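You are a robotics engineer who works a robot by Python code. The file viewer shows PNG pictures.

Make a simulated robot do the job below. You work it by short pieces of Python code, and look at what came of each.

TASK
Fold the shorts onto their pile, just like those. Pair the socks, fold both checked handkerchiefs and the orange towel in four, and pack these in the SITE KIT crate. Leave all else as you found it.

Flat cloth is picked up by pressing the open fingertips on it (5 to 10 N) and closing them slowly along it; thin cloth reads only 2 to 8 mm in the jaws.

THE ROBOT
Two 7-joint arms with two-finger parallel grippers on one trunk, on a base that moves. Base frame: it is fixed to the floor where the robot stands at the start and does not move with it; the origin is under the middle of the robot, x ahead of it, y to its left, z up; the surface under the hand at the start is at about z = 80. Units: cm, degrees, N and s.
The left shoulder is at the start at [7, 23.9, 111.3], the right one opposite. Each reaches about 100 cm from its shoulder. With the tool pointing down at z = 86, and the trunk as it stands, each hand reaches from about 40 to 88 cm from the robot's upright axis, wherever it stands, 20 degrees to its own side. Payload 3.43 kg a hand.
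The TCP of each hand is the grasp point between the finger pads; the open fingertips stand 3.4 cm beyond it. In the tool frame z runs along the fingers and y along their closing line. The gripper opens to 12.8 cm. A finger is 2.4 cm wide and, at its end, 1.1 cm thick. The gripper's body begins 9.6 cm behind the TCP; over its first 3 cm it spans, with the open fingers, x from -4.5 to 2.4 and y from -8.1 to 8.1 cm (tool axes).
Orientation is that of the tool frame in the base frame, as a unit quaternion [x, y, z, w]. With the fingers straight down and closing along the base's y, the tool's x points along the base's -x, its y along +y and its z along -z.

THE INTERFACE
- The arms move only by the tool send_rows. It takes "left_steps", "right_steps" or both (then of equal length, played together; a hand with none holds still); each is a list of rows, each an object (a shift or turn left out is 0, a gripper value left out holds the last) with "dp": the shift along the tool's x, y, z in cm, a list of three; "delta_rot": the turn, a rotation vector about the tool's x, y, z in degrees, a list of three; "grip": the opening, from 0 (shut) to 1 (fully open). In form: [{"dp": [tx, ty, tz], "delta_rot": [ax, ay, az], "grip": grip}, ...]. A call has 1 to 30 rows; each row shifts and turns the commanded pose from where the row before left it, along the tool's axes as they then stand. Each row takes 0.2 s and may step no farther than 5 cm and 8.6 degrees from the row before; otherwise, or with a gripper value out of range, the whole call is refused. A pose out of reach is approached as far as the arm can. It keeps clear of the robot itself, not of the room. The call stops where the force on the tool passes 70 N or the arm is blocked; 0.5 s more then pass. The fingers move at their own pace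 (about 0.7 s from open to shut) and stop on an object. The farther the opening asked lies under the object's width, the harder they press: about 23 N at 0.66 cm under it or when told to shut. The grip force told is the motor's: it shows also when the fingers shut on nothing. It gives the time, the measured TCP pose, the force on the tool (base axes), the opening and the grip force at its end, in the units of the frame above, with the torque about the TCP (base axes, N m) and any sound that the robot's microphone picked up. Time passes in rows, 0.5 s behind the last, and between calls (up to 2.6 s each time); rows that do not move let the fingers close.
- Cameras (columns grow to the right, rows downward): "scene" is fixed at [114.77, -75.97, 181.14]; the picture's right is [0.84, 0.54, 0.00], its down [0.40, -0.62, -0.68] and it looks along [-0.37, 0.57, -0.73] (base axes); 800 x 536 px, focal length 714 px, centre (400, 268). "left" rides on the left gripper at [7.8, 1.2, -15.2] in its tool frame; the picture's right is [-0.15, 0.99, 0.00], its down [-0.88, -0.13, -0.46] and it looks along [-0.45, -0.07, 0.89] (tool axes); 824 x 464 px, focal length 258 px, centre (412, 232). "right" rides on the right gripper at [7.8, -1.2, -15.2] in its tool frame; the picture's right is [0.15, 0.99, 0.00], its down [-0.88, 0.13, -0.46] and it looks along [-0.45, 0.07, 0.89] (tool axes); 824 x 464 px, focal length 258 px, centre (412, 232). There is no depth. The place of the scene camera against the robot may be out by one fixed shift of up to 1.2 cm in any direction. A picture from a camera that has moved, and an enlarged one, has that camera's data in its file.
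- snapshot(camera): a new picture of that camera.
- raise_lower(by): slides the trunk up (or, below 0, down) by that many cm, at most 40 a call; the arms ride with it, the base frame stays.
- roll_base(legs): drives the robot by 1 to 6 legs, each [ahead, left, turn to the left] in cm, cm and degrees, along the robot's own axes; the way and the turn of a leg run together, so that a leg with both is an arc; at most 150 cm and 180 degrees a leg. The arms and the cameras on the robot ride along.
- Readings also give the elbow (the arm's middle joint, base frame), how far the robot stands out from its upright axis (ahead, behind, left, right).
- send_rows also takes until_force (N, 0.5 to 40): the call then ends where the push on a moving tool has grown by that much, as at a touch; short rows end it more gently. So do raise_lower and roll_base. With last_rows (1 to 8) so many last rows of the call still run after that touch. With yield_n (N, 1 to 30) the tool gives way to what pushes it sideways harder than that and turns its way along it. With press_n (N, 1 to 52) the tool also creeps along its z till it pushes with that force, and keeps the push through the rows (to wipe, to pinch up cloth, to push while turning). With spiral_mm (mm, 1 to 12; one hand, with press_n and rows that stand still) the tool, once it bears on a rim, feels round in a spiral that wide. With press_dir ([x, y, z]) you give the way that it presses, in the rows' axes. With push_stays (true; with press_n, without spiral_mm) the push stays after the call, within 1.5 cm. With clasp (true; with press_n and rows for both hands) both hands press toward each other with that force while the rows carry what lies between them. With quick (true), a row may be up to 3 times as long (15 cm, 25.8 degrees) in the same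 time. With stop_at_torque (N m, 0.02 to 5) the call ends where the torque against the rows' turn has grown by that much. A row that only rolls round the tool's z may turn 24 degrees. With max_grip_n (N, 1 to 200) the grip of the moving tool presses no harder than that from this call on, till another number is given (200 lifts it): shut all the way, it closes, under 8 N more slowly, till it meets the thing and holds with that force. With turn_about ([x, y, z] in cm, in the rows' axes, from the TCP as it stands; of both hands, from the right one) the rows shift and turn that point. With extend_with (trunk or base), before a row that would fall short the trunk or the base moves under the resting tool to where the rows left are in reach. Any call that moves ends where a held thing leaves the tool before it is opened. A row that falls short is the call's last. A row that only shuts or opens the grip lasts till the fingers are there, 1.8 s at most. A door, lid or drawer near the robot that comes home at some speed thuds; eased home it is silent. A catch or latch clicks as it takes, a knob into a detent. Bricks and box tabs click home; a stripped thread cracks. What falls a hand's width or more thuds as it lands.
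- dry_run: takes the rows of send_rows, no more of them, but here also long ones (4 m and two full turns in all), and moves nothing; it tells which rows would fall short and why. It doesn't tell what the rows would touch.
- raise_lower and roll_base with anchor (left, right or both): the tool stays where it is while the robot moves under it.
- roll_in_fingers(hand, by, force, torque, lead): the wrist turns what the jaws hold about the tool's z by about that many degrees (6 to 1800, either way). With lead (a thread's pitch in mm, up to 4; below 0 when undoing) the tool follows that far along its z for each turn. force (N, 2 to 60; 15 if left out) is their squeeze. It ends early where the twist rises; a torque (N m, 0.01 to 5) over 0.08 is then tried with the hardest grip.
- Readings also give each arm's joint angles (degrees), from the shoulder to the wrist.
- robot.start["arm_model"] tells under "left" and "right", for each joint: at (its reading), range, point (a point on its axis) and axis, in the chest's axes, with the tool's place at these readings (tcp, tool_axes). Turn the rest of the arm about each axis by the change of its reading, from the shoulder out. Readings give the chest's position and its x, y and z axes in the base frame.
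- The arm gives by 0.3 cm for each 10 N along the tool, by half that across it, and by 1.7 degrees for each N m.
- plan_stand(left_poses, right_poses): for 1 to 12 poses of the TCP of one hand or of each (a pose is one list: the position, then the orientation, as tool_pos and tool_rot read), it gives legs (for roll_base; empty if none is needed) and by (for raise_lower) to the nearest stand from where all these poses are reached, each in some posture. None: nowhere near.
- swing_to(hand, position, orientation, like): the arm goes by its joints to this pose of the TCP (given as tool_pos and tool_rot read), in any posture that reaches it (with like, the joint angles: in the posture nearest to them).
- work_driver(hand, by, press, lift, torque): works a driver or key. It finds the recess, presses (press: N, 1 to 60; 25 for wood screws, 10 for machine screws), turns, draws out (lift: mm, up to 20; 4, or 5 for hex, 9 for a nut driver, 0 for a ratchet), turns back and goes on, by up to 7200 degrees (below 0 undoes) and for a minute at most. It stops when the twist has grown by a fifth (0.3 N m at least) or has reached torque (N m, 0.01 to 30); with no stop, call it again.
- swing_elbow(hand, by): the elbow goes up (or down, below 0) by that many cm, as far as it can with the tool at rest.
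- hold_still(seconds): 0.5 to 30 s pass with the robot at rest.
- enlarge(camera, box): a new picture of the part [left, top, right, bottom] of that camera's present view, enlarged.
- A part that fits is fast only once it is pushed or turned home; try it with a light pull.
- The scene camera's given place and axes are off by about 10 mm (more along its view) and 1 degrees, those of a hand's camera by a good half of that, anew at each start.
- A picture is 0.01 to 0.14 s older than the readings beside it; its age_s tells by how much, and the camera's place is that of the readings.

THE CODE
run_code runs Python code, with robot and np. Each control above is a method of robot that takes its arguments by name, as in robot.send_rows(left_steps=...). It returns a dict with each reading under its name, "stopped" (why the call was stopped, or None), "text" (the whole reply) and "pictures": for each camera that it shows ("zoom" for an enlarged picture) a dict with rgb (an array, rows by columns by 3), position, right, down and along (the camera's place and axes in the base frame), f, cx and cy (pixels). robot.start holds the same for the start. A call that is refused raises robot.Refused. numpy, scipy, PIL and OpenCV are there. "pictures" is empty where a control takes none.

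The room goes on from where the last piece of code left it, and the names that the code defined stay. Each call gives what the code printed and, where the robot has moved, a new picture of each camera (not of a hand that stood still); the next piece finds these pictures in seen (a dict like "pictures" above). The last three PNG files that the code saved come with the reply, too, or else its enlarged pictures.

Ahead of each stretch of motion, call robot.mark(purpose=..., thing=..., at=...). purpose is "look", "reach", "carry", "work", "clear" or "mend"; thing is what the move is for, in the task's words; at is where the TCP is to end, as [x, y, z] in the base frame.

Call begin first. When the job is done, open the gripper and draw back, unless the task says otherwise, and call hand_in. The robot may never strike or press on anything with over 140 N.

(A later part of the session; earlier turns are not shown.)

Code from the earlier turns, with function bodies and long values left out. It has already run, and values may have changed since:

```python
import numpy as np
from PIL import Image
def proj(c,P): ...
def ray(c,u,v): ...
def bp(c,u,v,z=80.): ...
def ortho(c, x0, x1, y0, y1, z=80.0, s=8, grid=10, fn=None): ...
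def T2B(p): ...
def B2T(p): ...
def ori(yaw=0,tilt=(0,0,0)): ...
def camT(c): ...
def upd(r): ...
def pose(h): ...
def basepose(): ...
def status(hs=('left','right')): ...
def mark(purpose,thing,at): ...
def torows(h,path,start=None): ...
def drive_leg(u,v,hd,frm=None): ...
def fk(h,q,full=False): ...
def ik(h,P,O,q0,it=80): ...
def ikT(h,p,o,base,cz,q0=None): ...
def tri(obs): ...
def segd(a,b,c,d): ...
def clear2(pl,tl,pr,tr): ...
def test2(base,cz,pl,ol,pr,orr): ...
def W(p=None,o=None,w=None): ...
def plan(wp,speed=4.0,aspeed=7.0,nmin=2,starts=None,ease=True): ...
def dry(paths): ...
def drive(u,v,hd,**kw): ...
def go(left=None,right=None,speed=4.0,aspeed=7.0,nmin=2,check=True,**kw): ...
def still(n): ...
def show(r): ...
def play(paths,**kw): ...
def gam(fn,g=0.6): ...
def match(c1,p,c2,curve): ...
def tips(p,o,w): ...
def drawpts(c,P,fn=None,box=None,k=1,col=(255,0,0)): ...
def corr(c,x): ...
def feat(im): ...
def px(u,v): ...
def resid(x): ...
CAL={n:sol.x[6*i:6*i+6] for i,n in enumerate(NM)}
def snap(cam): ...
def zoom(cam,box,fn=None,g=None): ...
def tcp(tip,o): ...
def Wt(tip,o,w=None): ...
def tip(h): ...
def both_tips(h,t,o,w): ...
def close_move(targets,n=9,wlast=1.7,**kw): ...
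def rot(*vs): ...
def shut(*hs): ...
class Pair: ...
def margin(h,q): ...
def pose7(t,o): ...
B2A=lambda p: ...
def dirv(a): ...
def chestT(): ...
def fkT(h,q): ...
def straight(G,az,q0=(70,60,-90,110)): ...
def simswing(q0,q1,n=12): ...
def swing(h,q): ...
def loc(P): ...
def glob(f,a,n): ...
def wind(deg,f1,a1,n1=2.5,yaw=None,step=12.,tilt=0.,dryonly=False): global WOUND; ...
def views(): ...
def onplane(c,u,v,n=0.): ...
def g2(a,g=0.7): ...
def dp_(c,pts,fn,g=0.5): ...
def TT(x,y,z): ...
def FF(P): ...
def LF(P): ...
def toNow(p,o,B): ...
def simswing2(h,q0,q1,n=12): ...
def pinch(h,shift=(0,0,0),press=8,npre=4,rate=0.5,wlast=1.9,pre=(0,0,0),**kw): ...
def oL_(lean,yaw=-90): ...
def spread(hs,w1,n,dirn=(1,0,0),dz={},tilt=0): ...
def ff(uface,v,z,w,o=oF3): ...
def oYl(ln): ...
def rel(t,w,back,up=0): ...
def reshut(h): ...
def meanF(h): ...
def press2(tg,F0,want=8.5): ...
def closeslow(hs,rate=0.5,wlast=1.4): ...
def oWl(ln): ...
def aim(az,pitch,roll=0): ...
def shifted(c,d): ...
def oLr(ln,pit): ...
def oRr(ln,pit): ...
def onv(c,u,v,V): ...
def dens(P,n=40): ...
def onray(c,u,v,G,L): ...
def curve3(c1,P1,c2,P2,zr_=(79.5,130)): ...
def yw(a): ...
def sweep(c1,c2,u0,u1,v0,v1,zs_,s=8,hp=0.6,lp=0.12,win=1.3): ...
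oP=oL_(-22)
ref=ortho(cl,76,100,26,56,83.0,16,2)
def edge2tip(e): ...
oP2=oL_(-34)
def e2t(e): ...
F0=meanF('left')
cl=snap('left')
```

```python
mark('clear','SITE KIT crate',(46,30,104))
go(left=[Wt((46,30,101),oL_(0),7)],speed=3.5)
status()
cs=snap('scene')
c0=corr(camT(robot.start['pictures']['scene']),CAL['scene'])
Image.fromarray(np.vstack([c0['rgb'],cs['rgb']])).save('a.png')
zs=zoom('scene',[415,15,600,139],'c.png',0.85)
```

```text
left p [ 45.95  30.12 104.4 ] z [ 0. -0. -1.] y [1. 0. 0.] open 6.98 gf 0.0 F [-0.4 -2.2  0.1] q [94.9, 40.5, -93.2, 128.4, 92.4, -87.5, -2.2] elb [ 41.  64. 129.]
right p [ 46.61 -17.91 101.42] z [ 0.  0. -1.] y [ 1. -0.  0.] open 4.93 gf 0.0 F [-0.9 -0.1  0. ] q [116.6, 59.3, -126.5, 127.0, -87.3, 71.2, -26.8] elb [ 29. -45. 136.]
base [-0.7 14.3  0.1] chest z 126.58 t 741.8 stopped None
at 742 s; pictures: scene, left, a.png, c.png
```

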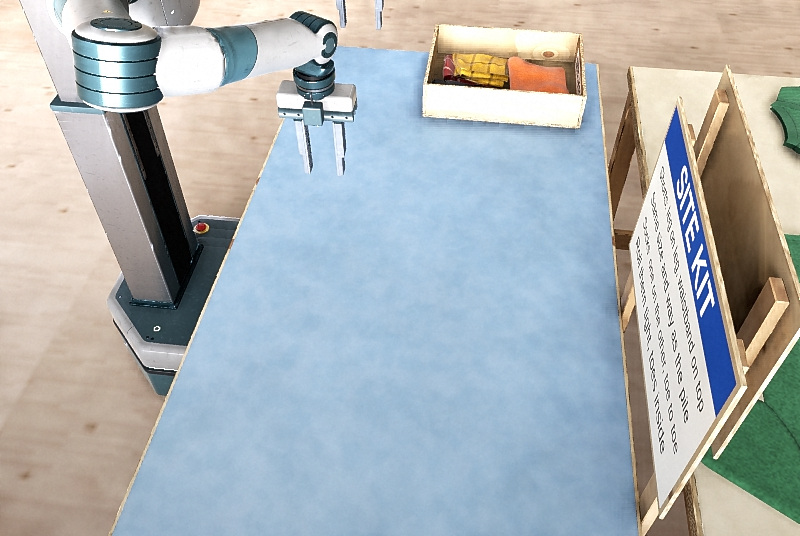

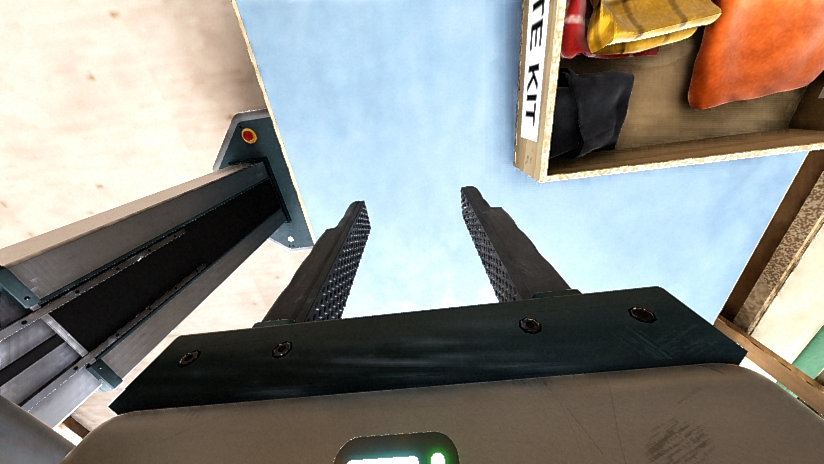

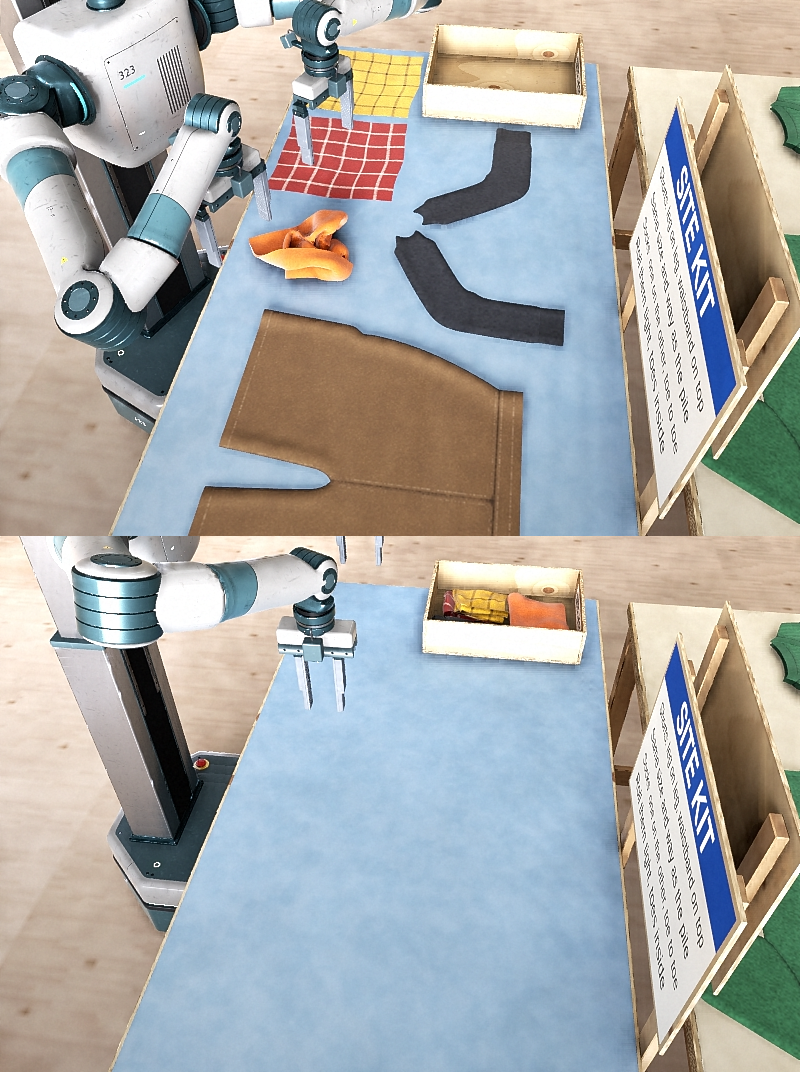

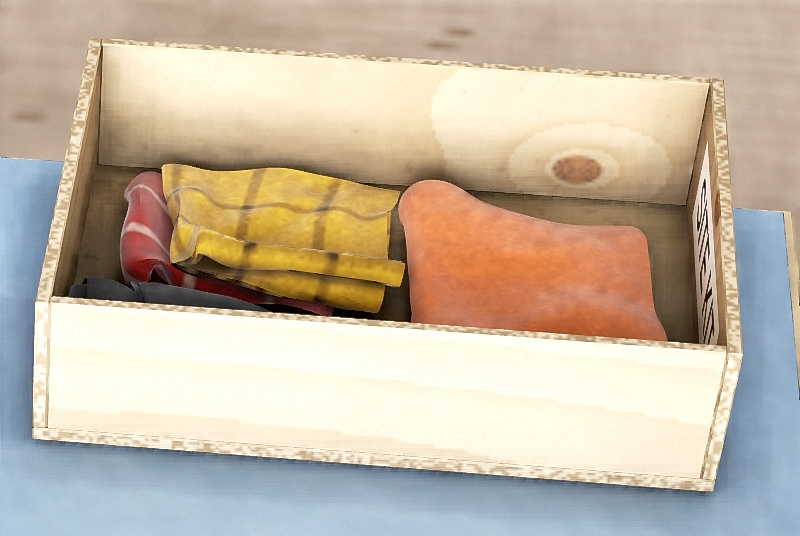

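Request:
hand_in()

```text
Handed in.
```

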